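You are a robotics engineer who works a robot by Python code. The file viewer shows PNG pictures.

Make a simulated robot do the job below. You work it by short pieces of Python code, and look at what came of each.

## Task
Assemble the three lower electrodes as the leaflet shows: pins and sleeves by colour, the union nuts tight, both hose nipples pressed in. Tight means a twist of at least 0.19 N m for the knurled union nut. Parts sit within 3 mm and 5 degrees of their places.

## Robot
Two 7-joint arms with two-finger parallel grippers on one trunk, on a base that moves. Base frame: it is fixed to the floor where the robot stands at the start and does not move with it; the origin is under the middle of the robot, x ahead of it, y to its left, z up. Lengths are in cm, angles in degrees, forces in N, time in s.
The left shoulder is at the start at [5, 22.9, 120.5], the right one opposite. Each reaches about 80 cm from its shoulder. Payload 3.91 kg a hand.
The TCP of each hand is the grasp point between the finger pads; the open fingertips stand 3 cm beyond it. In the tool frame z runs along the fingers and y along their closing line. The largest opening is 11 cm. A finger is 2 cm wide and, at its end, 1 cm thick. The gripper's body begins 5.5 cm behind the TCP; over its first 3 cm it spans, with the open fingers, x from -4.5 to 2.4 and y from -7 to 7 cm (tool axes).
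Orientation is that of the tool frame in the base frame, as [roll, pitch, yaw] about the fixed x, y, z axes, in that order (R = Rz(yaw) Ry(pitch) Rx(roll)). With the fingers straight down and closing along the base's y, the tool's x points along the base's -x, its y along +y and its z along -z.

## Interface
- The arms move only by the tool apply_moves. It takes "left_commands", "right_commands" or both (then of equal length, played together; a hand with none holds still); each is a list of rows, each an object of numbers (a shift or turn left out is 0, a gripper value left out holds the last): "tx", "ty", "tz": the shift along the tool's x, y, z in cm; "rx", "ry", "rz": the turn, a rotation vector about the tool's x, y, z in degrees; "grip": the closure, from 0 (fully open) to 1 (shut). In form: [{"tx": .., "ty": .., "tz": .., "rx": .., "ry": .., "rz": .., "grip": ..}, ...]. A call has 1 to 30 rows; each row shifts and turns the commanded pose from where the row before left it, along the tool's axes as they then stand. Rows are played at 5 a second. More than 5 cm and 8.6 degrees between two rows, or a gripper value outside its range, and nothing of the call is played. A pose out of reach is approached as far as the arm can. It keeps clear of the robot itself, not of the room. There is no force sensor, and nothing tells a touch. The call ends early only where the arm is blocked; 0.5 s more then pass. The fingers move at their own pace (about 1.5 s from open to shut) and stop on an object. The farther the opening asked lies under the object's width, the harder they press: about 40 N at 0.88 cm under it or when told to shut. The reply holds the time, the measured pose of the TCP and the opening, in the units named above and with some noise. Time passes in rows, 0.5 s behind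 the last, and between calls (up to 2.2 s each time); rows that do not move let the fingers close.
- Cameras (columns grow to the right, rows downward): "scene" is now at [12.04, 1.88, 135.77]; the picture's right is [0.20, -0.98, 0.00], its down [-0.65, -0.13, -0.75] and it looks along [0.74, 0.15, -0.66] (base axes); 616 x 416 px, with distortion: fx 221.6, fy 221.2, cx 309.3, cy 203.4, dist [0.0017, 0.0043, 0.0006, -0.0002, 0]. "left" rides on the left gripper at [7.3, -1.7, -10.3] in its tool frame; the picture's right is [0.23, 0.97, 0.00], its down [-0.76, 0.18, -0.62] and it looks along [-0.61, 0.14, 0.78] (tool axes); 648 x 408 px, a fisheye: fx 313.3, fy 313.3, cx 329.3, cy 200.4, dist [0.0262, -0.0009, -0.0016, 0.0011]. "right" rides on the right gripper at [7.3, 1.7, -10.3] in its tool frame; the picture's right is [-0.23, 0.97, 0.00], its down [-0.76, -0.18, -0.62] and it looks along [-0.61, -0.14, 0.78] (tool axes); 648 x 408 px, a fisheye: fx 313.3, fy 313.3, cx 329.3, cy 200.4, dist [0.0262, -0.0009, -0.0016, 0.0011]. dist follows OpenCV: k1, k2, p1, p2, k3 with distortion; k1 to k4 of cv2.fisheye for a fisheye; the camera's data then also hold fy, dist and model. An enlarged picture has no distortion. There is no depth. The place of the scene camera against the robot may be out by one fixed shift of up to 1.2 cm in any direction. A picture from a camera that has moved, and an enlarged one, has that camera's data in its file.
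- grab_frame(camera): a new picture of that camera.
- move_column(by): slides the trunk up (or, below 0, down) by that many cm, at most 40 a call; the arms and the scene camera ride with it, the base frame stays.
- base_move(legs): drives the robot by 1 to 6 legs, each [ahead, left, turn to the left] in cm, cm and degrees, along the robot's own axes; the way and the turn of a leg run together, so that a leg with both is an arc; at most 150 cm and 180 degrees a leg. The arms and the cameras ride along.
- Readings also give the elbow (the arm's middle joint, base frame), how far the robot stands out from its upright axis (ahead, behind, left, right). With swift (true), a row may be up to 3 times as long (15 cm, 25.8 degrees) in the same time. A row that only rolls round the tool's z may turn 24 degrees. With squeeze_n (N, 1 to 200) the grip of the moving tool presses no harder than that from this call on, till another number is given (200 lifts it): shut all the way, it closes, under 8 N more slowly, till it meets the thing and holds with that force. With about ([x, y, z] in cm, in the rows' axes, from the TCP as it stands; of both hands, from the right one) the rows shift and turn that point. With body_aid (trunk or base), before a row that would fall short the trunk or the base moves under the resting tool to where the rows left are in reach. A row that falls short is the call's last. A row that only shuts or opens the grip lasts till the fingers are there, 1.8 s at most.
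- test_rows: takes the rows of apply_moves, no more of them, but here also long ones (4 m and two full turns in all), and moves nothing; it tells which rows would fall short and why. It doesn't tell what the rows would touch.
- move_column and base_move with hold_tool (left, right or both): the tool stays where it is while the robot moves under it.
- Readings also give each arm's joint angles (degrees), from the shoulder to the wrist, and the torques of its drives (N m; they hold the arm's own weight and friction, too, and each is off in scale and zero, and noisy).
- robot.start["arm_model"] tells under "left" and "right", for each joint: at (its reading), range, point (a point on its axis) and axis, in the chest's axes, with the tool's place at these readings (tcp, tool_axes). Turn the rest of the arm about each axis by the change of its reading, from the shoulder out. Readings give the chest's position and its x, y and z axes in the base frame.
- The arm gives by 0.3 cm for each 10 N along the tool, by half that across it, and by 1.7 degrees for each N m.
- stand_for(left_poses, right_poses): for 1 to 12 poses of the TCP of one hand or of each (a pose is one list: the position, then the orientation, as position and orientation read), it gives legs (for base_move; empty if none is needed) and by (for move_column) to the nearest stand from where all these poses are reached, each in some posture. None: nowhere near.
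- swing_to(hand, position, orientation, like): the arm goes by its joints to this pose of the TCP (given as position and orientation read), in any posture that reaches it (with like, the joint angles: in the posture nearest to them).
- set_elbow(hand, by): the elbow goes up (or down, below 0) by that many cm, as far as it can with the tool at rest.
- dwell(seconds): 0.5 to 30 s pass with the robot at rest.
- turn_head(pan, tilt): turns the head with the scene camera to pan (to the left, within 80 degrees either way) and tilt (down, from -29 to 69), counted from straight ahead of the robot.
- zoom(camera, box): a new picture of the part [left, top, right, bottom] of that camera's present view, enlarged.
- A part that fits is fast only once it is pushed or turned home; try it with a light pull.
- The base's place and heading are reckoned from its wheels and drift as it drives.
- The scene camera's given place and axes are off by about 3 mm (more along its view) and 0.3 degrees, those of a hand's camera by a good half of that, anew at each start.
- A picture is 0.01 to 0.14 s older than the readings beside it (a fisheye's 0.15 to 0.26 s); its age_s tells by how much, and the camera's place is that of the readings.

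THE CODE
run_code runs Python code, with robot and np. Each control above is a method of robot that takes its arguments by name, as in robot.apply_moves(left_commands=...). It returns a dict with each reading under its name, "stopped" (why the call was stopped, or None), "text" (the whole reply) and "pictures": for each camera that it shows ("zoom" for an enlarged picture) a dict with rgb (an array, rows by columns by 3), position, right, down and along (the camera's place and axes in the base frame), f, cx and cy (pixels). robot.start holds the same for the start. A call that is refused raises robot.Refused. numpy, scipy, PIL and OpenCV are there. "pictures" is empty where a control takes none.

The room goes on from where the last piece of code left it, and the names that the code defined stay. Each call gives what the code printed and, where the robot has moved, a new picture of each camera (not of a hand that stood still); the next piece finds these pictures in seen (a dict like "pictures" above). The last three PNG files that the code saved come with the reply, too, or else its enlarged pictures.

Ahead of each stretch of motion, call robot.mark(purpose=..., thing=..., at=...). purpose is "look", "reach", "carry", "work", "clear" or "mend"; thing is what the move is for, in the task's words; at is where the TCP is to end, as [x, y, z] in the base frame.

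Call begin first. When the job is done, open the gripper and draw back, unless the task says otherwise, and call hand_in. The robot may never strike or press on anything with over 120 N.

Request:
begin()

```text
The code runs in /workdir/runs/start0.
clock: 0.0
left_position: [33.23, 25.2, 114.79]
left_orientation: [-180.0, 0.0, -179.9]
left_opening: 10.99
left_joint angles: [-19.8, 126.6, 36.5, 126.1, 124.5, -79.1, 50.7]
left_joint torques: [6.55, 8.33, 4.12, -2.31, -0.07, -0.01, -0.02]
left_elbow: [13.11, 46.94, 138.19]
right_position: [40.28, -10.04, 121.83]
right_orientation: [179.9, 0.0, 179.9]
right_opening: 11.01
right_joint angles: [126.6, 30.4, -98.6, 98.6, -57.5, 95.7, -112.5]
right_joint torques: [10.72, -0.1, 5.63, -2.82, -0.01, -0.02, -0.02]
right_elbow: [27.2, -36.82, 136.86]
trunk travel left (down, up): [-42.5, 7.8]
robot x, y, heading: [0.4, 0.1, 0.3]
stands out: [44.9, 29.5, 54.4, 43.1]
chest position: [0.01, -0.02, 120.49]
chest axes: [[1.0, 0.0, 0.0], [0.0, 1.0, 0.0], [0.0, 0.0, 1.0]]
head pan, tilt: [11.6, 41.4]
at 0 s; pictures: scene, right, left
```

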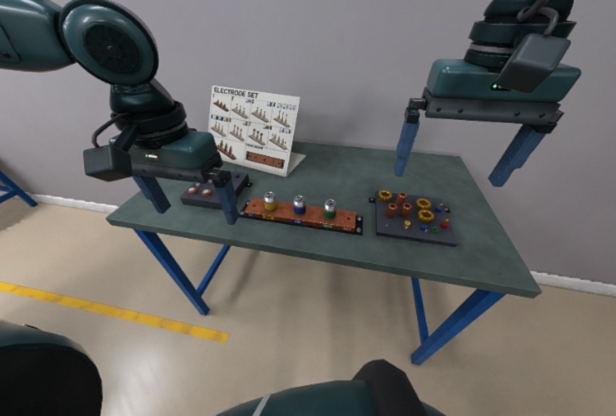

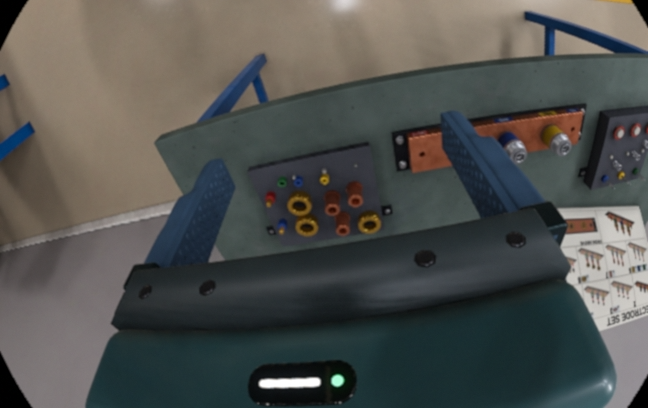

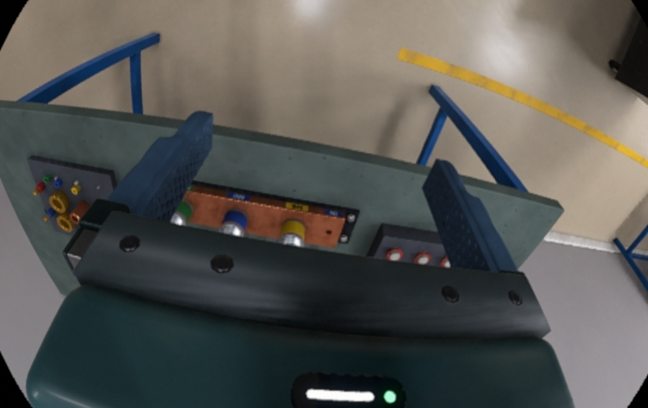

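```python
from PIL import Image
def save(p,name):
    Image.fromarray(p['rgb']).save(name)
r=robot.zoom(camera='scene',box=[200,75,310,185]); save(r['pictures']['zoom'],'a.png'); print(r['text'])
r=robot.zoom(camera='scene',box=[170,155,370,245]); save(r['pictures']['zoom'],'b.png')
r=robot.zoom(camera='scene',box=[360,175,470,255]); save(r['pictures']['zoom'],'c.png')
print({k:(v if k!='rgb' else v.shape) for k,v in r['pictures']['zoom'].items()})
print(robot.start.keys())
print(robot.start['arm_model'])
```

```text
3.78 times; it has an f, cx and cy of its own
{'position': array([ 12.04,   1.88, 135.77]), 'right': array([ 0.2016, -0.9795,  0.    ]), 'down': array([-0.6472, -0.1332, -0.7505]), 'along': array([ 0.7351,  0.1513, -0.6608]), 'f': 1154.2, 'cx': -241.9, 'cy': 148.0, 'age_s': 0.126, 'rgb': (417, 616, 3)}
dict_keys(['stopped', 'text', 'clock', 'left_position', 'left_orientation', 'left_opening', 'left_joint angles', 'left_joint torques', 'left_elbow', 'right_position', 'right_orientation', 'right_opening', 'right_joint angles', 'right_joint torques', 'right_elbow', 'trunk travel left (down, up)', 'robot x, y, heading', 'stands out', 'chest position', 'chest axes', 'head pan, tilt', 'pictures', 'arm_model'])
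{'left': {'at': [-19.83, 126.58, 36.47, 126.11, 124.48, -79.15, 50.75], 'range': [[-66.0, 170.0], [-23.0, 147.0], [-147.0, 147.0], [2.0, 144.0], [-164.0, 164.0], [-115.0, 115.0], [-172.0, 172.0]], 'point': [[5.0, 16.46, 0.0], [5.0, 22.9, 0.0], [6.88, 30.37, 5.21], [13.1, 47.09, 17.73], [20.49, 40.68, 17.04], [33.2, 25.18, 13.21], [33.2, 25.19, 7.71]], 'axis': [[0.0, -1.0, 0.0], [0.9407, 0.0, -0.3392], [-0.2021, -0.8031, -0.5606], [0.3401, 0.4792, -0.8091], [-0.6229, 0.7594, 0.188], [-0.7733, -0.634, -0.0008], [-0.0009, -0.0003, 1.0]], 'slides': [False, False, False, False, False, False, False], 'tcp': [33.21, 25.19, -5.79], 'tool_axes': [[-1.0, -0.0017, -0.0009], [-0.0017, 1.0, 0.0003], [0.0009, 0.0003, -1.0]]}, 'right': {'at': [126.57, 30.41, -98.59, 98.57, -57.52, 95.69, -112.51], 'range': [[-66.0, 170.0], [-23.0, 147.0], [-147.0, 147.0], [2.0, 144.0], [-164.0, 164.0], [-115.0, 115.0], [-172.0, 172.0]], 'point': [[5.0, -16.46, 0.0], [5.0, -22.9, 0.0], [11.44, -27.61, 4.78], [27.45, -36.89, 16.29], [32.64, -28.81, 18.31], [40.44, -10.07, 20.34], [40.44, -10.07, 14.84]], 'axis': [[0.0, -1.0, 0.0], [0.5958, 0.0, -0.8031], [0.6927, -0.5062, 0.5138], [-0.5284, 0.1289, 0.8392], [0.3823, 0.9187, 0.0996], [-0.9232, 0.3842, -0.0005], [0.0006, 0.0003, -1.0]], 'slides': [False, False, False, False, False, False, False], 'tcp': [40.45, -10.07, 1.34], 'tool_axes': [[-1.0, 0.0015, -0.0006], [0.0015, 1.0, 0.0003], [0.0006, 0.0003, -1.0]]}}
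at 0 s; pictures: a.png, b.png, c.png
```

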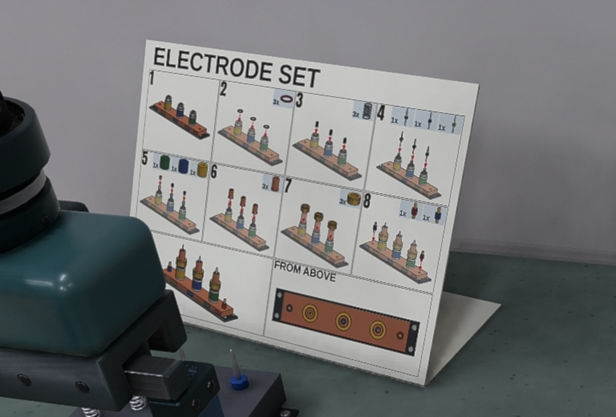

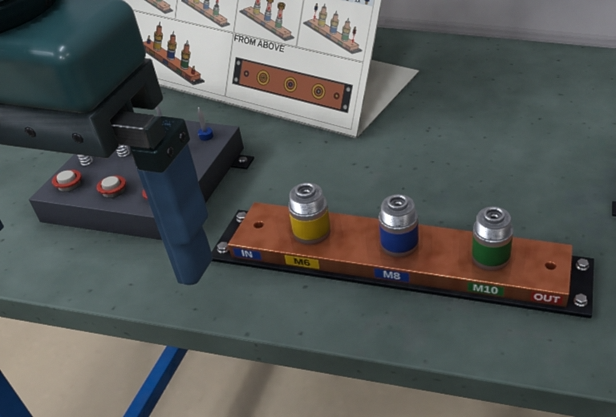

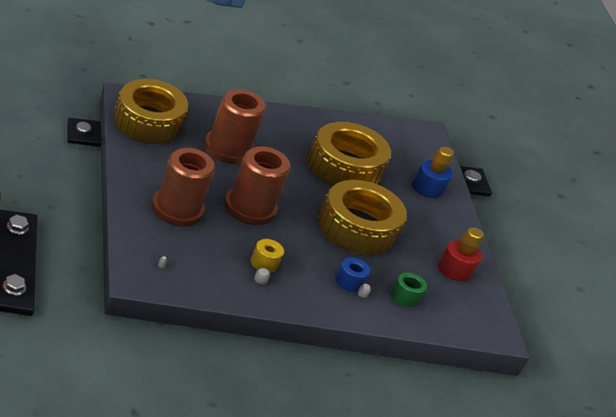

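```python
def Z(cam,box,name):
    r=robot.zoom(camera=cam,box=box); p=r['pictures']['zoom']; save(p,name); return p
Z('scene',[208,88,258,122],'a.png')
Z('scene',[250,90,300,124],'b.png')
Z('scene',[206,112,256,146],'c.png')
```

```text
at 0 s; pictures: a.png, b.png, c.png
```

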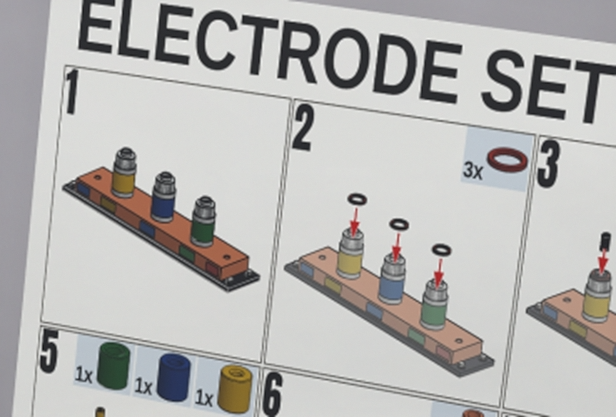

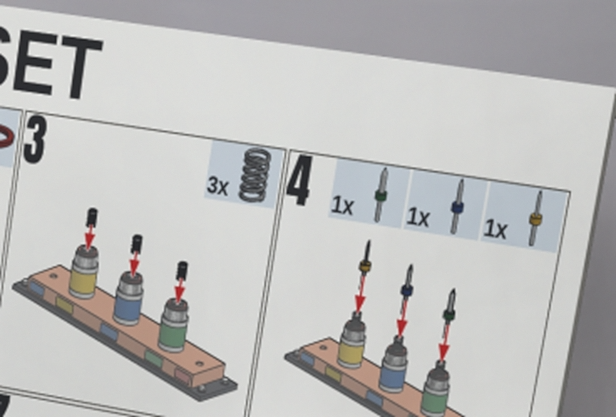

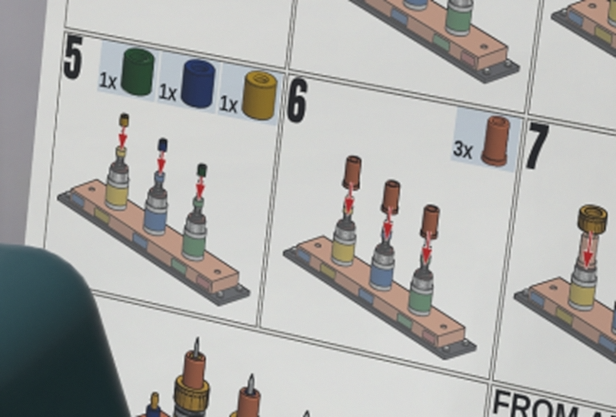

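```python
Z('scene',[246,118,300,154],'a.png')
Z('scene',[210,135,296,180],'b.png')
Z('right',[570,90,648,200],'c.png')
```

```text
at 0 s; pictures: a.png, b.png, c.png
```

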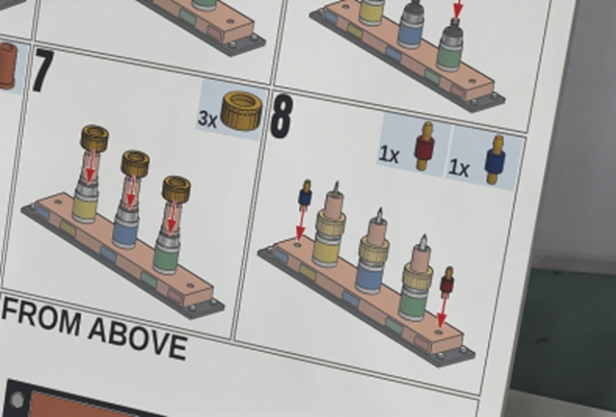

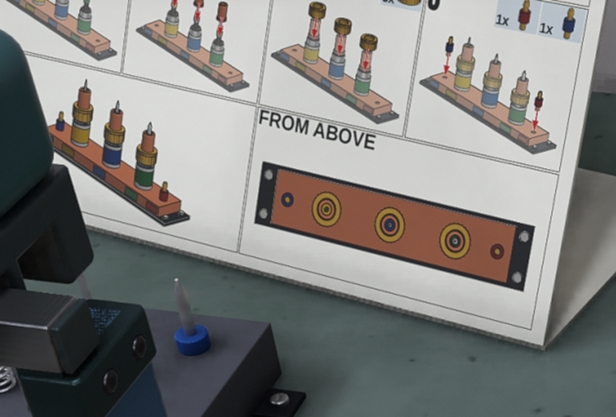

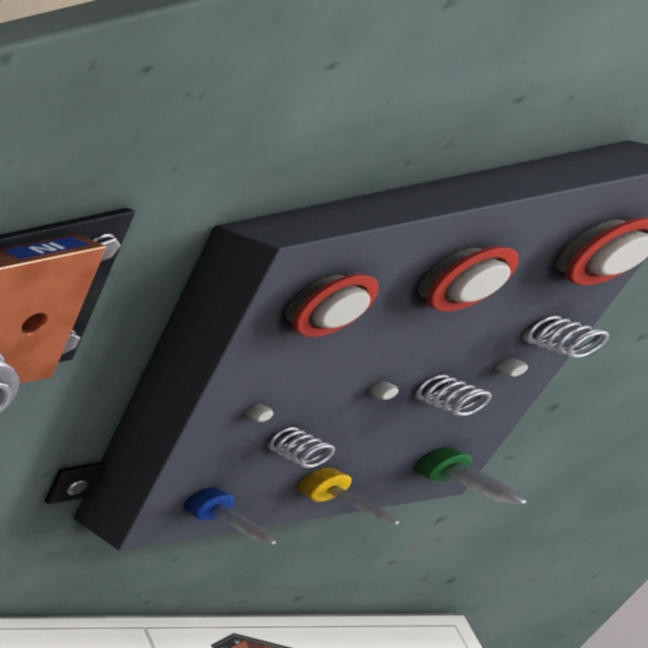

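```python
Z('scene',[250,183,290,221],'a.png')
Z('left',[215,195,325,255],'b.png')
Z('right',[245,140,400,245],'c.png')
```

```text
at 0 s; pictures: a.png, b.png, c.png
```

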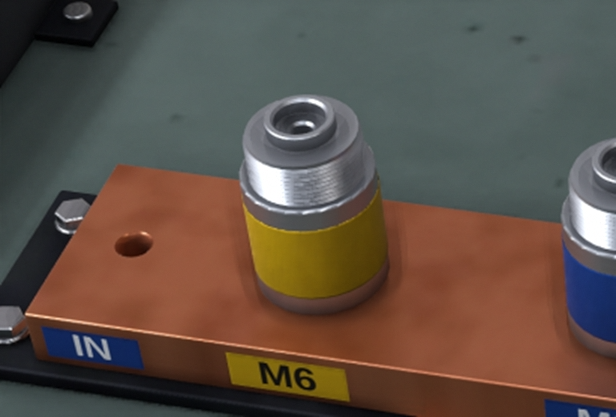

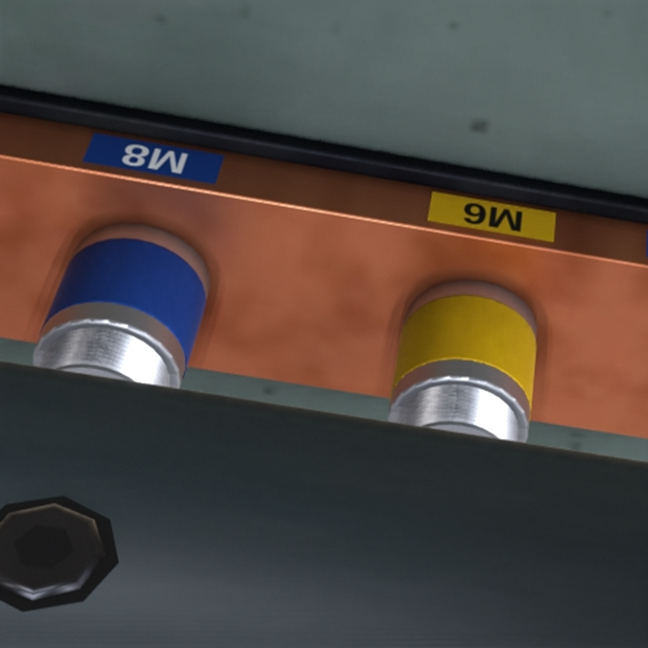

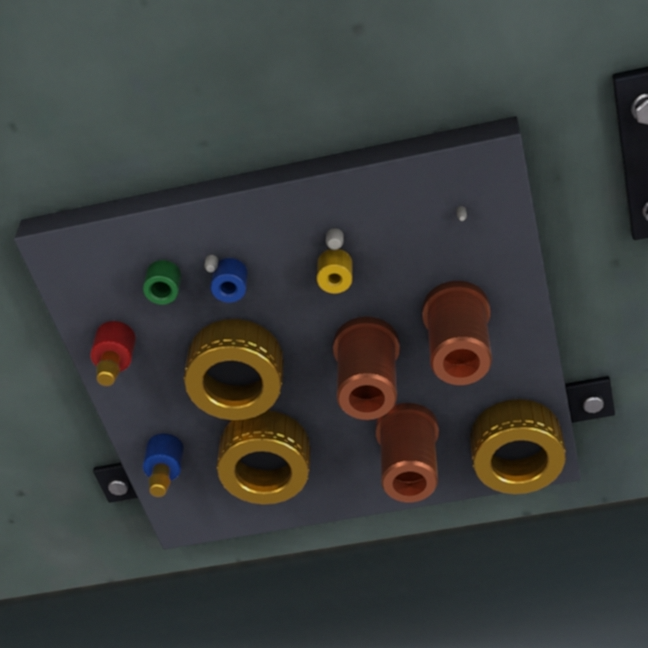

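```python
import cv2, pickle
from scipy.spatial.transform import Rotation as Rot
from scipy.optimize import least_squares
np.set_printoptions(precision=2,suppress=True,linewidth=160)
def ray(p,u,v):
    if 'dist' in p and p['dist'] is not None:
        K=np.array([[p['f'],0,p['cx']],[0,p.get('fy',p['f']),p['cy']],[0,0,1.]])
        pt=np.array([[[u,v]]],float)
        if 'fish' in str(p.get('model','')):
            x,y=cv2.fisheye.undistortPoints(pt,K,np.array(p['dist'],float)[:4])[0,0]
        else:
            x,y=cv2.undistortPoints(pt,K,np.array(p['dist'],float))[0,0]
    else:
        x,y=(u-p['cx'])/p['f'],(v-p['cy'])/p['f']
    d=np.array(p['right'])*x+np.array(p['down'])*y+np.array(p['along'])
    return np.array(p['position'],float),d/np.linalg.norm(d)
def tri(rays):
    A=np.zeros((3,3));b=np.zeros(3)
    for o,d in rays:
        M=np.eye(3)-np.outer(d,d);A+=M;b+=M@o
    X=np.linalg.solve(A,b)
    return X,[float(np.linalg.norm(np.cross(X-o,d))) for o,d in rays]
def onz(r,z):
    o,d=r;return o+d*(z-o[2])/d[2]
for k,p in robot.start['pictures'].items(): print(k,{a:(b if a!='rgb' else b.shape) for a,b in p.items()})
S1=Z('scene',[235,180,370,245],'a.png')
R1=Z('right',[385,95,600,180],'b.png')
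R2=Z('right',[490,115,585,175],'c.png')
for p in (S1,R1,R2): print({a:(b if a!='rgb' else b.shape) for a,b in p.items()})
```

```text
scene {'position': array([ 12.04,   1.88, 135.77]), 'right': array([ 0.2 , -0.98,  0.  ]), 'down': array([-0.65, -0.13, -0.75]), 'along': array([ 0.74,  0.15, -0.66]), 'f': 221.6, 'cx': 309.3, 'cy': 203.4, 'fy': 221.2, 'dist': array([ 0.,  0.,  0., -0.,  0.]), 'model': 'radial', 'age_s': 0.126, 'rgb': (416, 616, 3)}
right {'position': array([ 33.06,  -8.37, 132.2 ]), 'right': array([ 0.23,  0.97, -0.  ]), 'down': array([ 0.76, -0.18,  0.62]), 'along': array([ 0.61, -0.14, -0.78]), 'f': 313.3, 'cx': 329.3, 'cy': 200.4, 'fy': 313.3, 'dist': array([ 0.03, -0.  , -0.  ,  0.  ]), 'model': 'fisheye', 'age_s': 0.23, 'rgb': (408, 648, 3)}
left {'position': array([ 26.  ,  23.39, 125.09]), 'right': array([-0.23,  0.97,  0.  ]), 'down': array([0.76, 0.18, 0.62]), 'along': array([ 0.61,  0.14, -0.78]), 'f': 313.3, 'cx': 329.3, 'cy': 200.4, 'fy': 313.3, 'dist': array([ 0.03, -0.  , -0.  ,  0.  ]), 'model': 'fisheye', 'age_s': 0.235, 'rgb': (408, 648, 3)}
{'position': array([ 12.04,   1.88, 135.77]), 'right': array([ 0.2 , -0.98,  0.  ]), 'down': array([-0.65, -0.13, -0.75]), 'along': array([ 0.74,  0.15, -0.66]), 'f': 1011.2, 'cx': 338.8, 'cy': 166.9, 'age_s': 0.126, 'rgb': (417, 616, 3)}
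{'position': array([ 33.06,  -8.37, 132.2 ]), 'right': array([ 0.23,  0.97, -0.  ]), 'down': array([ 0.76, -0.18,  0.62]), 'along': array([ 0.61, -0.14, -0.78]), 'f': 638.4, 'cx': -114.8, 'cy': 493.3, 'age_s': 0.23, 'rgb': (648, 648, 3)}
{'position': array([ 33.06,  -8.37, 132.2 ]), 'right': array([ 0.23,  0.97, -0.  ]), 'down': array([ 0.76, -0.18,  0.62]), 'along': array([ 0.61, -0.14, -0.78]), 'f': 1271.2, 'cx': -711.7, 'cy': 606.9, 'age_s': 0.23, 'rgb': (648, 648, 3)}
at 0 s; pictures: a.png, b.png, c.png
```

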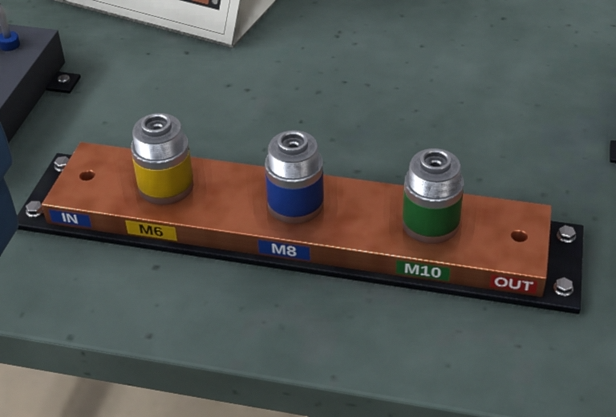

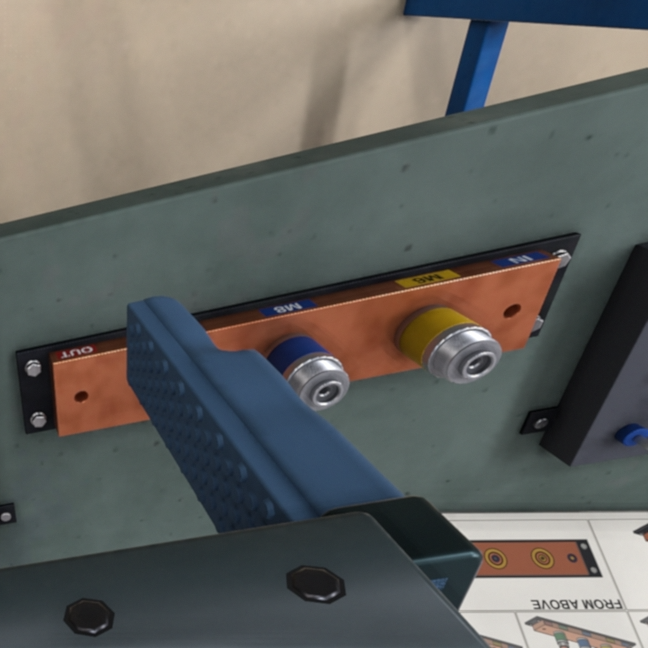

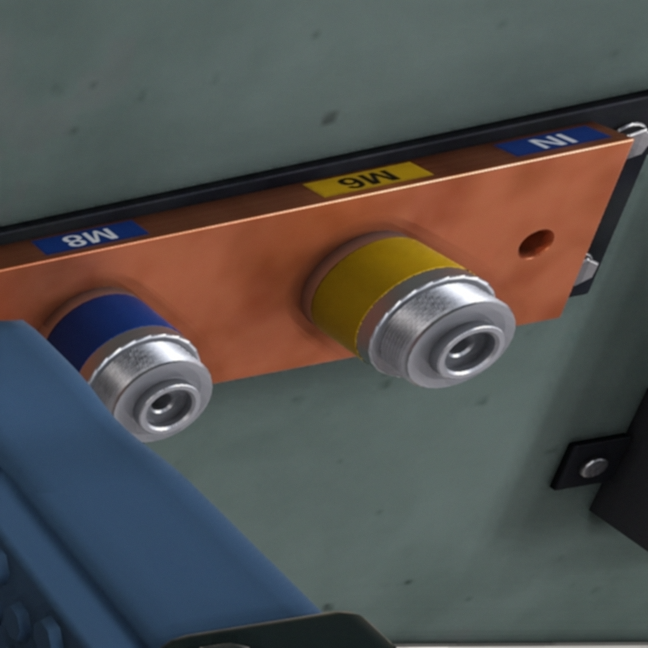

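```python
pts={'IN':((87,176),(512,311)),'OUT':((519,236),(81,397)),'Y':((157,122),(478,362)),'B':((293,139),(326,392)),
 'boltFR':((564,285),(34,368)),'boltBR':((567,233),(39,420)),'tab':((63,78),(542,423)),'cornerFR':((580,309),(17,349))}
for k,(a,b) in pts.items():
    print(k,*tri([ray(S1,*a),ray(R1,*b)]))
S2=Z('scene',[360,175,470,255],'a.png'); R3=Z('right',[245,140,400,245],'b.png')
pts={'nutA':((152,95),(519,461)),'nutB':((351,140),(264,468)),'nutC':((364,201),(234,380)),'capA':((243,100),(410,481)),'capB':((191,160),(462,362)),'capC':((266,159),(367,397)),
'slY':((268,249),(335,276)),'slB':((354,267),(228,287)),'slG':((410,283),(161,288)),'nipR':((473,234),(106,377)),'nipB':((443,152),(158,488)),'tabL':((84,127),(594,404)),'tabR':((473,176),(117,488)),'cFL':((108,296),(518,133)),'cFR':((528,358),(17,236))}
for k,(a,b) in pts.items():
    print(k,*tri([ray(S2,*a),ray(R3,*b)]))
S3=Z('scene',[175,160,260,215],'c.png')
```

```text
IN [60.22 29.97 88.98] [0.4968046620968992, 0.49680466209690005]
OUT [60.26  0.17 89.08] [0.5800124220841865, 0.5800124220841765]
Y [59.78 23.87 94.99] [0.35345750910747964, 0.35345750910747]
B [59.94 14.89 94.93] [0.3619462929539586, 0.361946292953952]
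boltFR [57.72 -2.97 87.77] [0.5874127453416674, 0.5874127453416649]
boltBR [62.41 -2.99 87.89] [0.5956142915854515, 0.5956142915854381]
tab [72.24 37.11 87.67] [0.43057055903873975, 0.4305705590387284]
cornerFR [55.92 -4.05 87.69] [0.5510993326811034, 0.5510993326810972]
nutA [ 71.68 -10.37  91.33] [0.464803671873438, 0.4648036718734524]
nutB [ 69.58 -21.5   91.34] [0.5436403111871633, 0.5436403111871508]
nutC [ 64.92 -21.56  90.75] [0.5624315784292475, 0.5624315784292557]
capA [ 70.24 -15.1   92.89] [0.5552694439046042, 0.5552694439045868]
capB [ 64.74 -11.84  92.38] [0.5680044799469982, 0.5680044799470028]
capC [ 65.77 -16.01  92.27] [0.5829442888079165, 0.5829442888079183]
slY [ 61.7  -16.45  89.18] [0.6148773958785646, 0.6148773958785538]
slB [ 61.47 -21.    88.87] [0.6155444580634906, 0.6155444580635018]
slG [ 61.07 -23.87  88.62] [0.639067124841747, 0.6390671248417444]
nipR [ 63.98 -27.14  90.18] [0.6518825792862284, 0.6518825792862265]
nipB [ 70.16 -26.77  90.83] [0.6238721559249678, 0.6238721559249959]
tabL [71.76 -6.75 88.23] [0.612094444507835, 0.6120944445078234]
tabR [ 73.3  -30.58  86.81] [0.7189986139652953, 0.7189986139653042]
cFL [57.7  -8.04 87.76] [0.5390111552166972, 0.5390111552166927]
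cFR [ 58.12 -29.52  87.16] [0.7095632265235202, 0.7095632265235019]
at 0 s; pictures: a.png, b.png, c.png
```

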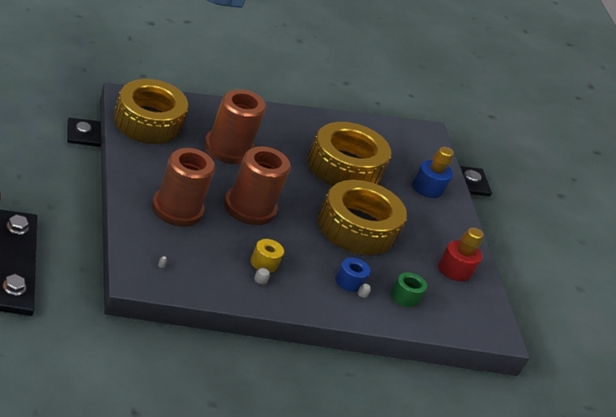

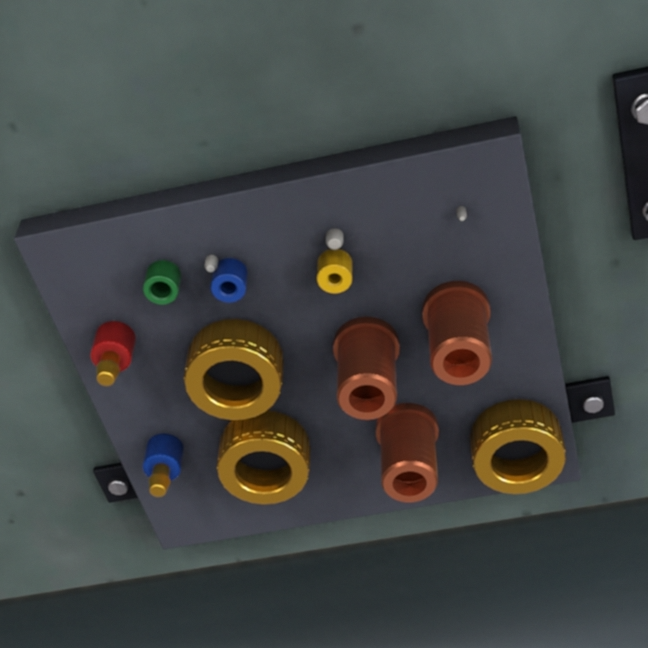

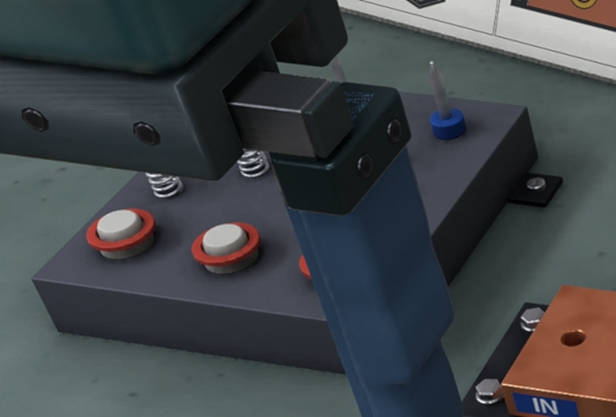

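```python
np.set_printoptions(precision=3,suppress=True,linewidth=160)
for i in range(3):
    r=robot.grab_frame(camera='right'); p=r['pictures']['right']; print(p['position'],p['along'],p['right'],r.get('right_position'),r.get('right_orientation'))
print(r.keys()); print(r['text'])
L1=Z('left',[170,175,370,260],'a.png')
L2=Z('left',[15,135,130,250],'b.png')
L3=Z('left',[355,210,460,275],'c.png')
```

```text
[ 33.06  -8.37 132.2 ] [ 0.607 -0.142 -0.782] [ 0.228  0.974 -0.   ] None None
[ 33.06  -8.37 132.2 ] [ 0.607 -0.142 -0.782] [ 0.228  0.974 -0.   ] None None
[ 33.06  -8.37 132.2 ] [ 0.607 -0.142 -0.782] [ 0.228  0.974 -0.   ] None None
dict_keys(['stopped', 'text', 'taken', 'pictures'])
taken
at 0 s; pictures: a.png, b.png, c.png
```

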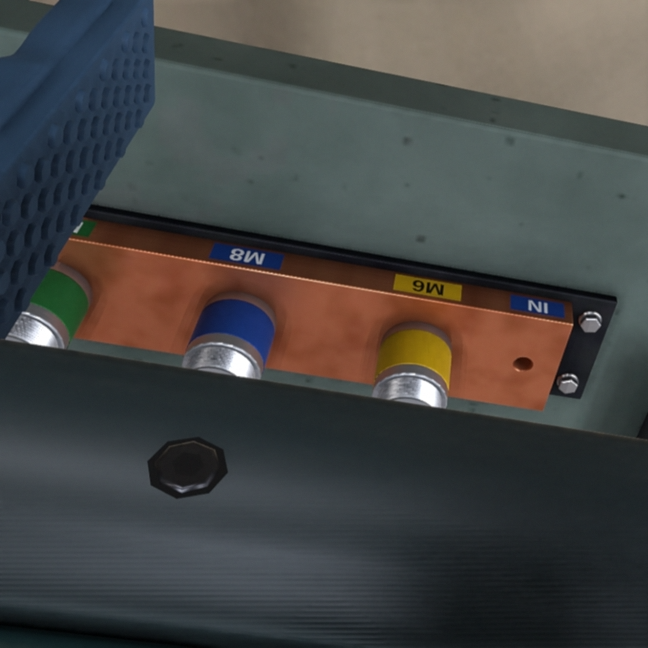

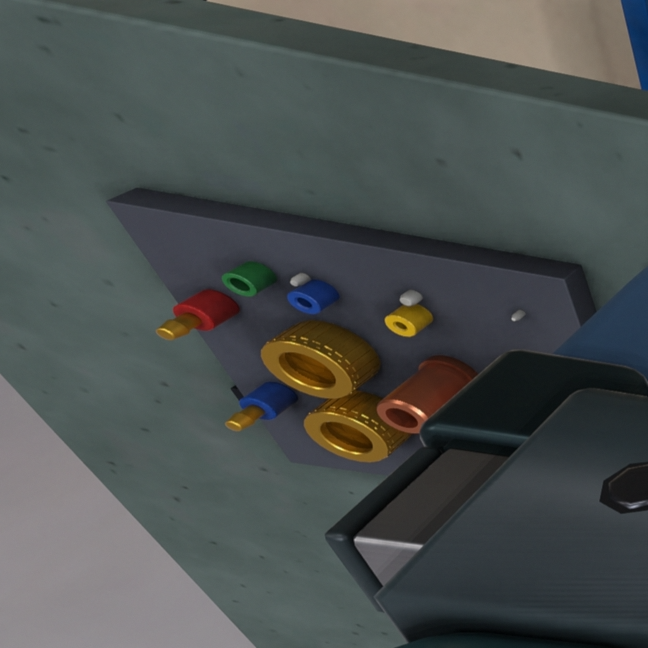

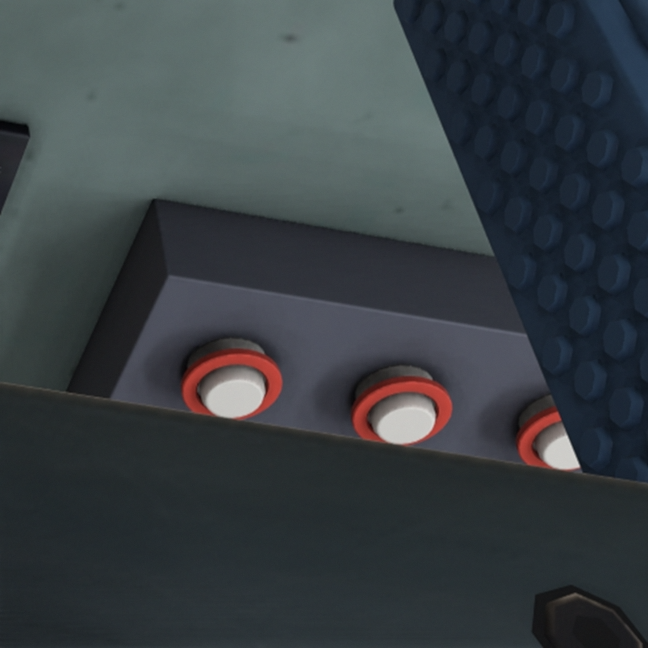

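```python
R4=Z('right',[570,90,648,200],'a.png')
S4=Z('scene',[125,150,255,235],'b.png')
S5=Z('scene',[385,85,565,200],'c.png')
```

```text
at 0 s; pictures: a.png, b.png, c.png
```

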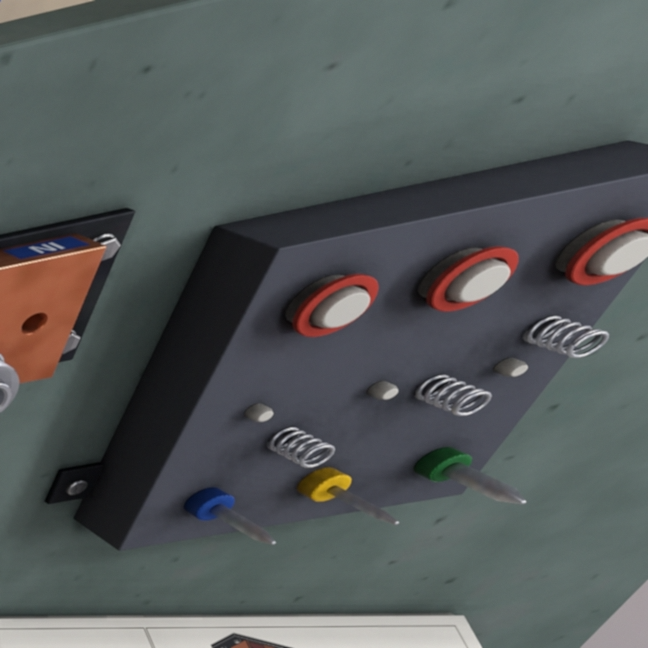

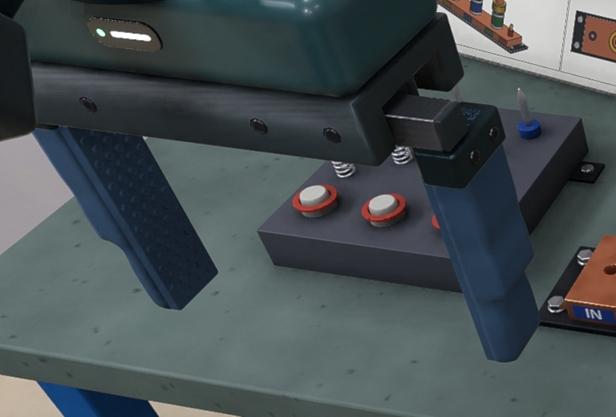

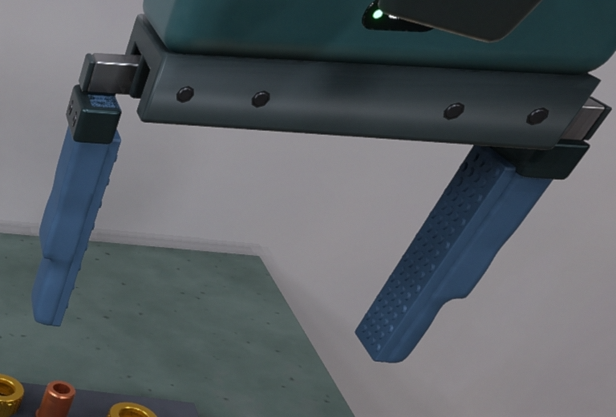

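```python
CAL={'scene':np.zeros(6),'left':np.zeros(6),'right':np.zeros(6)}  # camera-frame shift (cm), rotation (rad)
def camRT(p,cal):
    R=np.array([p['right'],p['down'],p['along']],float).T
    U,_,Vt=np.linalg.svd(R);R=U@Vt
    return R@Rot.from_rotvec(cal[3:6]).as_matrix(), np.array(p['position'],float)+R@cal[:3]
def proj(p,X,cal=None):
    if cal is None: cal=CAL[p['cam']]
    R,t=camRT(p,cal); c=(np.atleast_2d(X)-t)@R
    if p.get('dist') is not None and 'fish' in str(p.get('model')):
        r=np.hypot(c[:,0],c[:,1]);th=np.arctan2(r,c[:,2]);k=p['dist']
        thd=th*(1+k[0]*th**2+k[1]*th**4+k[2]*th**6+k[3]*th**8)
        uv=np.c_[c[:,0]/r*thd*p['f']+p['cx'],c[:,1]/r*thd*p['f']+p['cy']]
    else:
        uv=np.c_[c[:,0]/c[:,2]*p['f']+p['cx'],c[:,1]/c[:,2]*p['f']+p['cy']]
    return uv[0] if np.ndim(X)==1 else uv
def cray(p,u,v):
    R,t=camRT(p,CAL[p['cam']]); d=R@np.array([(u-p['cx'])/p['f'],(v-p['cy'])/p['f'],1.]); return t,d/np.linalg.norm(d)
for p in (S1,S2,S3,S4,S5): p['cam']='scene'
for p in (R1,R2,R3,R4): p['cam']='right'
for p in (L1,L2,L3): p['cam']='left'
def Z(cam,box,name=None):
    r=robot.zoom(camera=cam,box=[float(b) for b in box]); p=r['pictures']['zoom']; p['cam']=cam
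    if name: save(p,name)
    return p
OBS0=[]
def add(name,*a):
    for i in range(0,len(a),2): OBS0.append((name,a[i],a[i+1]))
add('IN',S1,(87,176),R1,(512,311),R2,(536,244),L1,(523,364),S3,(572,338))
add('OUT',S1,(519,236),R1,(81,397))
add('Y',S1,(157,122),R2,(469,353));add('B',S1,(293,139),R2,(167,408))
add('boltFR',S1,(564,285),R1,(34,368));add('boltBR',S1,(567,233),R1,(39,420))
add('boltFL',S3,(488,388),L1,(591,323));add('boltBL',S3,(532,317),L1,(568,384))
add('tab',S3,(536,183),R2,(594,467))
add('barFL',S1,(42,205),R2,(634,139),L1,(573,323),S3,(502,383))
add('nutA',S2,(152,95),R3,(519,461));add('nutB',S2,(351,140),R3,(264,468),L2,(347,436));add('nutC',S2,(364,201),R3,(234,380),L2,(307,368))
add('capA',S2,(243,100),R3,(410,481));add('capB',S2,(191,160),R3,(462,362));add('capC',S2,(266,159),R3,(367,397),L2,(402,415))
add('slY',S2,(268,249),R3,(335,276),L2,(402,324));add('slB',S2,(354,267),R3,(228,287),L2,(305,302));add('slG',S2,(410,283),R3,(161,288),L2,(240,282))
add('nipR',S2,(473,234),R3,(106,377),L2,(167,332));add('nipB',S2,(443,152),R3,(158,488),L2,(234,423))
add('tabL',S2,(84,127),R3,(594,404));add('tabR',S2,(473,176),R3,(117,488))
add('cFL',S2,(108,296),R3,(518,133),L2,(566,280));add('cFR',S2,(528,358),R3,(17,236),L2,(108,202))
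add('post1',R4,(345,306),L3,(234,395));add('post2',R4,(484,280),L3,(405,421),S3,(225,237));add('post3',R4,(627,251),S3,(120,222))
add('pinB',R4,(275,543),S3,(433,61));add('ltBR',R4,(121,549),S3,(527,106));add('ltFR',R4,(276,248),L3,(170,276))
def BA(OBS,known={},sig=1.5):
    names=sorted({o[0] for o in OBS if o[0] not in known})
    X0=np.array([tri([cray(p,*uv) for n,p,uv in OBS if n==k])[0] for k in names])
    cams=['scene','left','right']
    pri=np.r_[[.7]*3,[np.radians(.3)]*3,[.17]*3,[np.radians(.17)]*3,[.17]*3,[np.radians(.17)]*3]
    def f(x):
        c={k:x[6*i:6*i+6] for i,k in enumerate(cams)};P=dict(zip(names,x[18:].reshape(-1,3)));P.update(known)
        return np.r_[np.concatenate([(proj(p,P[n],c[p['cam']])-uv)/sig for n,p,uv in OBS]),x[:18]/pri]
    s=least_squares(f,np.r_[np.concatenate([CAL[k] for k in cams]),X0.ravel()],loss='soft_l1')
    return {k:s.x[6*i:6*i+6] for i,k in enumerate(cams)},dict(zip(names,s.x[18:].reshape(-1,3))),s
c,P0,s=BA(OBS0)
for k in c: print(k,c[k][:3],np.degrees(c[k][3:]))
for k in P0: print(k,P0[k])
print(np.std(s.fun[:-18])*1.5)
CAL.update(c)
```

```text
scene [-0.328 -0.527  0.148] [-0.001 -0.662  0.028]
left [-0.015 -0.086  0.049] [ 0.043 -0.067  0.111]
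right [ 0.002  0.053 -0.054] [-0.061  0.028 -0.037]
B [61.436 16.189 93.681]
IN [61.516 31.749 87.731]
OUT [61.654  0.922 87.718]
Y [61.478 25.634 93.665]
barFL [58.051 33.63  87.737]
boltBL [63.621 34.878 86.59 ]
boltBR [63.952 -2.335 86.398]
boltFL [58.882 34.945 86.404]
boltFR [58.895 -2.344 86.564]
cFL [58.775 -7.539 86.729]
cFR [ 58.675 -29.059  86.938]
capA [ 72.579 -14.955  91.129]
capB [ 66.45  -11.503  90.976]
capC [ 67.487 -15.806  90.868]
ltBR [76.994 40.578 88.907]
ltFR [59.622 40.749 88.473]
nipB [ 71.41  -26.603  89.989]
nipR [ 64.605 -26.709  89.908]
nutA [ 74.219 -10.04   89.338]
nutB [ 72.224 -21.77   89.086]
nutC [ 66.691 -21.6    89.132]
pinB [74.204 43.536 93.019]
post1 [62.473 43.531 90.039]
post2 [62.437 48.964 90.051]
post3 [62.314 54.233 90.167]
slB [ 62.425 -20.692  88.16 ]
slG [ 61.784 -23.49   88.168]
slY [ 62.911 -16.139  88.148]
tab [74.394 39.528 85.904]
tabL [74.314 -6.197 86.133]
tabR [ 74.922 -30.594  85.614]
0.716619685900423
at 0 s; pictures: none, as the robot has not moved
```

```python
ps=robot.start['pictures']['scene']
for uv in [(106,219),(541,291),(460,156),(300,142),(286,177),(208,165)]: print(uv,onz(ray(ps,*uv),86))
Lp=[[62.4,54.2,92,180,0,180],[74.2,54,93,180,0,180],[74.2,54,103,180,0,180],[61.5,7,97,180,0,180],[61.5,7,108,180,0,180],[61.5,25.6,97,180,0,180]]
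Rp=[[74.2,-10,90,180,0,180],[71.4,-26.6,90,180,0,180],[61.5,31.7,91,180,0,180],[61.5,25.6,110,180,0,180],[61.5,25.6,96,180,0,180],[61.8,-23.5,90,180,0,180]]
print(robot.stand_for(left_poses=Lp,right_poses=Rp)['text'])
```

```text
(106, 219) [47.355 74.193 86.   ]
(541, 291) [ 48.028 -45.888  86.   ]
(460, 156) [112.649 -46.44   86.   ]
(300, 142) [111.748  27.115  86.   ]
(286, 177) [80.974 25.422 86.   ]
(208, 165) [82.91  60.222 86.   ]
legs: [[30.0, 22.5, 0.0]]
by: 0.0
at 0 s; pictures: scene
```

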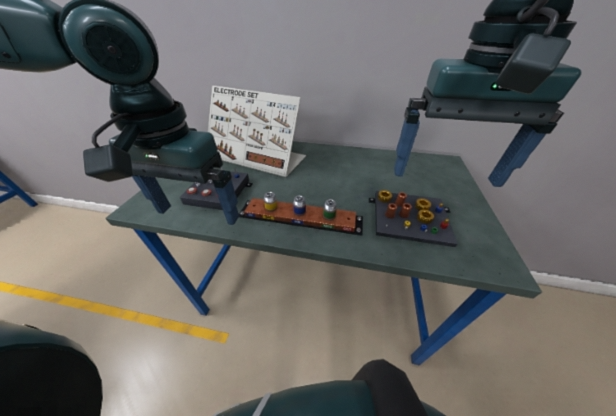

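```python
AM=robot.start['arm_model']
def FK(h,q,full=False):
    m=AM[h];R=np.eye(3);t=np.zeros(3);out=[]
    for i in range(7):
        a=np.array(m['axis'][i]);a=a/np.linalg.norm(a);p=np.array(m['point'][i])
        out.append((R@p+t,R@a))
        Ri=Rot.from_rotvec(a*np.radians(q[i]-m['at'][i])).as_matrix()
        t=t+R@(p-Ri@p);R=R@Ri
    T=(R@np.array(m['tcp'])+t,R@np.array(m['tool_axes']).T)
    return (T,out) if full else T
def Rdown(yaw=0,tilt=0): # yaw: turn from the standard down pose, about base z
    return Rot.from_euler('xyz',[180,0,180+yaw],degrees=True).as_matrix()
def IK(h,pos,R,q0,w=0.002):
    rg=np.array(AM[h]['range'])
    def f(q):
        p,Rr=FK(h,q)
        return np.r_[p-pos,Rot.from_matrix(R.T@Rr).as_rotvec()*30,w*(q-q0)]
    s=least_squares(f,np.clip(q0,rg[:,0]+3.1,rg[:,1]-3.1),bounds=(rg[:,0]+3,rg[:,1]-3))
    return s.x,np.linalg.norm(s.fun[:6])
Lp={'ring3':[62.4,54.2,92],'pinG':[74.2,54,93],'pinGup':[74.2,54,103],'G':[61.5,6.8,97],'Gup':[61.5,6.8,106],'Y':[61.5,25.6,97]}
Rp={'nutA':[74.2,-10,90],'nipB':[71.4,-26.6,90],'IN':[61.5,31.7,91],'Yup':[61.5,25.6,108],'Y':[61.5,25.6,95],'G':[61.5,6.8,95],'slG':[61.8,-23.5,90]}
for b in ([22,12,120.5],[25,15,120.5],[25,15,112],[30,22.5,120.5]):
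    print(b)
    for h,D in (('left',Lp),('right',Rp)):
        for k,v in D.items():
            q,e=IK(h,np.array(v)-b,Rdown(),np.array(AM[h]['at']))
            print('  ',h,k,np.round(q),round(e,2),np.round(FK(h,q,True)[1][3][0]+b))
```

```text
[22, 12, 120.5]
   left ring3 [-51. 116.  20. 102. 101. -55.  24.] 0.0 [ 39.  63. 128.]
   left pinG [-63. 143.  15.  72. 140. -50.   1.] 0.01 [ 50.  53. 130.]
   left pinGup [-56. 132.  35.  75. 120. -71.  10.] 0.0 [ 46.  57. 131.]
   left G [-63. 144.  61. 124. 101. -54.  81.] 16.26 [ 51.  52. 131.]
   left Gup [-63. 144.  73. 121. 108. -65.  80.] 14.13 [ 51.  52. 132.]
   left Y [-63. 144.  51. 118. 100. -59.  72.] 1.86 [ 51.  52. 131.]
   right nutA [  94.   36. -118.   82.  -83.   65. -136.] 0.0 [ 53. -28. 121.]
   right nipB [  96.   56. -121.   83.  -83.   65. -156.] 0.0 [ 46. -36. 121.]
   right IN [  73.  -20.  -90.   60. -107.   86. -100.] 0.85 [ 54.   2. 112.]
   right Yup [ 112.  -10. -103.   76.  -64.   80.  -99.] 0.0 [ 55.  -3. 131.]
   right Y [  98.  -13. -112.   76.  -76.   70.  -96.] 0.0 [ 57.  -2. 124.]
   right G [ 100.   22. -114.  107.  -86.   68.  -97.] 0.0 [ 56. -21. 125.]
   right slG [ 101.   69. -125.  109.  -95.   65. -140.] 0.0 [ 40. -39. 122.]
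[25, 15, 120.5]
   left ring3 [-46. 114.  17. 112.  95. -55.  33.] 0.0 [ 41.  66. 128.]
   left pinG [-63. 132.  29.  85. 116. -54.  18.] 0.0 [ 50.  60. 129.]
   left pinGup [-51. 129.  32.  87. 117. -68.  18.] 0.0 [ 47.  61. 132.]
   left G [-63. 144.  63. 128. 100. -53.  85.] 18.22 [ 54.  55. 132.]
   left Gup [-63. 144.  75. 125. 108. -64.  85.] 16.13 [ 54.  55. 132.]
   left Y [-63. 144.  53. 124.  98. -59.  79.] 3.33 [ 54.  55. 131.]
   right nutA [  96.   43. -119.   91.  -86.   64. -135.] 0.0 [ 54. -28. 122.]
   right nipB [  98.   63. -122.   87.  -85.   65. -158.] 0.0 [ 45. -35. 122.]
   right IN [  94.  -19. -114.   72.  -78.   67.  -92.] 0.0 [ 59.   4. 121.]
   right Yup [ 114.   -4. -103.   89.  -65.   77.  -93.] 0.0 [ 58.  -4. 133.]
   right Y [ 100.   -7. -112.   89.  -79.   68.  -89.] 0.0 [ 60.  -2. 125.]
   right G [ 101.   28. -114.  117.  -90.   69.  -93.] 0.0 [ 58. -21. 125.]
   right slG [ 102.   78. -126.  112.  -97.   67. -145.] 0.0 [ 38. -38. 121.]
[25, 15, 112]
   left ring3 [-29. 109.  17. 115. 100. -71.  31.] 0.0 [ 37.  67. 120.]
   left pinG [-52. 129.  32.  87. 116. -67.  19.] 0.0 [ 47.  61. 123.]
   left pinGup [-42. 130.  35.  84. 121. -80.  17.] 0.0 [ 45.  61. 126.]
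   left G [-63. 144.  74. 125. 107. -63.  85.] 16.2 [ 54.  55. 123.]
   left Gup [-63. 144.  86. 121. 114. -74.  84.] 15.53 [ 53.  55. 124.]
   left Y [-63. 144.  69. 121. 107. -75.  79.] 0.73 [ 54.  55. 123.]
   right nutA [ 104.   46. -116.   94.  -81.   74. -135.] 0.0 [ 52. -29. 117.]
   right nipB [ 108.   67. -119.   91.  -83.   78. -158.] 0.0 [ 43. -36. 115.]
   right IN [ 104.  -17. -108.   76.  -70.   72.  -93.] 0.0 [ 58.   3. 118.]
   right Yup [122.  -4. -98.  83. -57.  86. -97.] 0.0 [ 56.  -4. 128.]
   right Y [ 110.   -5. -106.   90.  -70.   74.  -91.] 0.0 [ 59.  -3. 122.]
   right G [ 111.   30. -109.  118.  -77.   75.  -97.] 0.0 [ 56. -22. 121.]
   right slG [ 110.   82. -118.  116.  -91.   82. -146.] 0.0 [ 36. -38. 113.]
[30, 22.5, 120.5]
   left ring3 [-48. 116.  19. 128.  84. -54.  55.] 0.0 [ 47.  73. 129.]
   left pinG [-59. 133.  29. 103. 106. -51.  39.] 0.0 [ 55.  67. 130.]
   left pinGup [-45. 130.  31. 105. 113. -65.  36.] 0.0 [ 51.  68. 134.]
   left G [-63. 144.  66. 134. 100. -50.  92.] 24.05 [ 59.  62. 132.]
   left Gup [-63. 144.  78. 131. 108. -59.  91.] 22.08 [ 59.  62. 132.]
   left Y [-63. 144.  59. 133.  96. -57.  90.] 8.53 [ 59.  62. 131.]
   right nutA [  99.   59. -123.  101.  -90.   64. -139.] 0.0 [ 52. -26. 122.]
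   right nipB [ 101.   76. -124.   89.  -87.   66. -169.] 0.0 [ 44. -30. 121.]
   right IN [  95.   -6. -113.   98.  -88.   66.  -77.] 0.0 [ 66.   5. 122.]
   right Yup [ 118.    9. -102.  111.  -66.   74.  -84.] 0.0 [ 63.  -4. 134.]
   right Y [ 100.    6. -111.  111.  -88.   68.  -77.] 0.0 [ 66.  -2. 125.]
   right G [ 101.   45. -117.  133.  -97.   71.  -94.] 0.0 [ 58. -21. 124.]
   right slG [ 101.   94. -122.  113.  -99.   70. -160.] 0.0 [ 35. -31. 119.]
at 0 s; pictures: none, as the robot has not moved
```

```python
rng=np.random.default_rng(0)
b=np.array([25,15,120.5]); rg=np.array(AM['left']['range'])
for i in range(25):
    q0=rng.uniform(rg[:,0],rg[:,1])*0.7
    q,e=IK('left',np.array([62.5,43.5,106])-b,Rdown(),q0)
    if e<0.05: print(np.round(q),np.round(FK('left',q,True)[1][3][0]+b))
for k in ('left','right'):
    print(k,[ (np.round(p,1),np.round(a,2)) for p,a in FK(k,np.zeros(7),True)[1]],FK(k,np.zeros(7)))
```

```text
[  60.   62.  -45.  122.   87. -112.   53.] [ 44.  65. 114.]
[  64.   64.  -51.  122.  -91.  109. -127.] [ 44.  65. 115.]
[  95.   69.  -86.  122.  -84.   96. -127.] [ 43.  66. 122.]
[  60.   62.  -45.  122.   87. -112.   53.] [ 44.  65. 114.]
[  60.   62.  -45.  122.   87. -112.   53.] [ 44.  65. 114.]
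[  61.   63.  -47.  122.   88. -111.   53.] [ 44.  65. 114.]
[  60.   62.  -45.  122.   87. -112.   53.] [ 44.  65. 114.]
[  60.   62.  -45.  122.   87. -112.   53.] [ 44.  65. 114.]
[103.  69. -96. 122.  97. -93.  53.] [ 43.  66. 123.]
[  61.   63.  -46.  122.  -92.  111. -127.] [ 44.  65. 114.]
[  60.   62.  -45.  122.   87. -112.   53.] [ 44.  65. 114.]
[  64.   64.  -50.  122.   89. -110.   53.] [ 44.  65. 115.]
left [(array([ 5. , 16.5,  0. ]), array([ 0., -1.,  0.])), (array([ 5. , 22.9,  0. ]), array([1., 0., 0.])), (array([ 5. , 22.9, -9.3]), array([0., 0., 1.])), (array([  7. ,  22.9, -31. ]), array([ 0., -1.,  0.])), (array([  5. ,  22.9, -40.6]), array([0., 0., 1.])), (array([  5. ,  22.9, -61. ]), array([ 0., -1.,  0.])), (array([  5. ,  22.9, -66.5]), array([-0.,  0.,  1.]))] (array([  4.994,  22.886, -80.01 ]), array([[-1., -0.,  0.],
       [-0.,  1., -0.],
       [-0., -0., -1.]]))
right [(array([  5. , -16.5,   0. ]), array([ 0., -1.,  0.])), (array([  5. , -22.9,   0. ]), array([-1.,  0., -0.])), (array([  5. , -22.9,  -9.3]), array([-0.,  0., -1.])), (array([  7. , -22.9, -31. ]), array([ 0., -1.,  0.])), (array([  5. , -22.9, -40.6]), array([-0., -0., -1.])), (array([  5. , -22.9, -61. ]), array([ 0., -1.,  0.])), (array([  5. , -22.9, -66.5]), array([-0., -0., -1.]))] (array([  5.005, -22.913, -80.009]), array([[-1., -0., -0.],
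       [-0.,  1., -0.],
       [ 0., -0., -1.]]))
at 0 s; pictures: none, as the robot has not moved
```

```python
FL1=Z('left',[165,100,225,160],'a.png')
FL2=Z('left',[410,150,470,210],'b.png')
FL3=Z('left',[90,95,230,235],'c.png')
def pose_of(r,h): return np.array(r[h+'_position'],float),Rot.from_euler('xyz',r[h+'_orientation'],degrees=True).as_matrix()
MOUNT={'left':(np.array([7.3,-1.7,-10.3]),),'right':(np.array([7.3,1.7,-10.3]),)}
for h in ('left','right'):
    p=robot.start['pictures'][h];t,R=pose_of(robot.start,h)
    print(h,R.T@(p['position']-t),R.T@p['right'],R.T@p['down'],R.T@p['along'])
t,R=pose_of(robot.start,'left')
for p,y in ((FL1,-5.495),(FL2,5.495)):
    print([proj(p,t+R@np.array([x,y,3.]),np.zeros(6)) for x in (1,-1)])
```

```text
left [  7.233  -1.797 -10.3  ] [ 0.229  0.974 -0.001] [-0.761  0.178 -0.623] [-0.607  0.143  0.782]
right [  7.223   1.675 -10.367] [-0.226  0.974  0.002] [-0.762 -0.176 -0.624] [-0.607 -0.143  0.782]
[array([568.67 , 180.682]), array([567.252, 489.099])]
[array([319.563, 136.434]), array([186.102, 386.69 ])]
at 0 s; pictures: a.png, b.png, c.png
```

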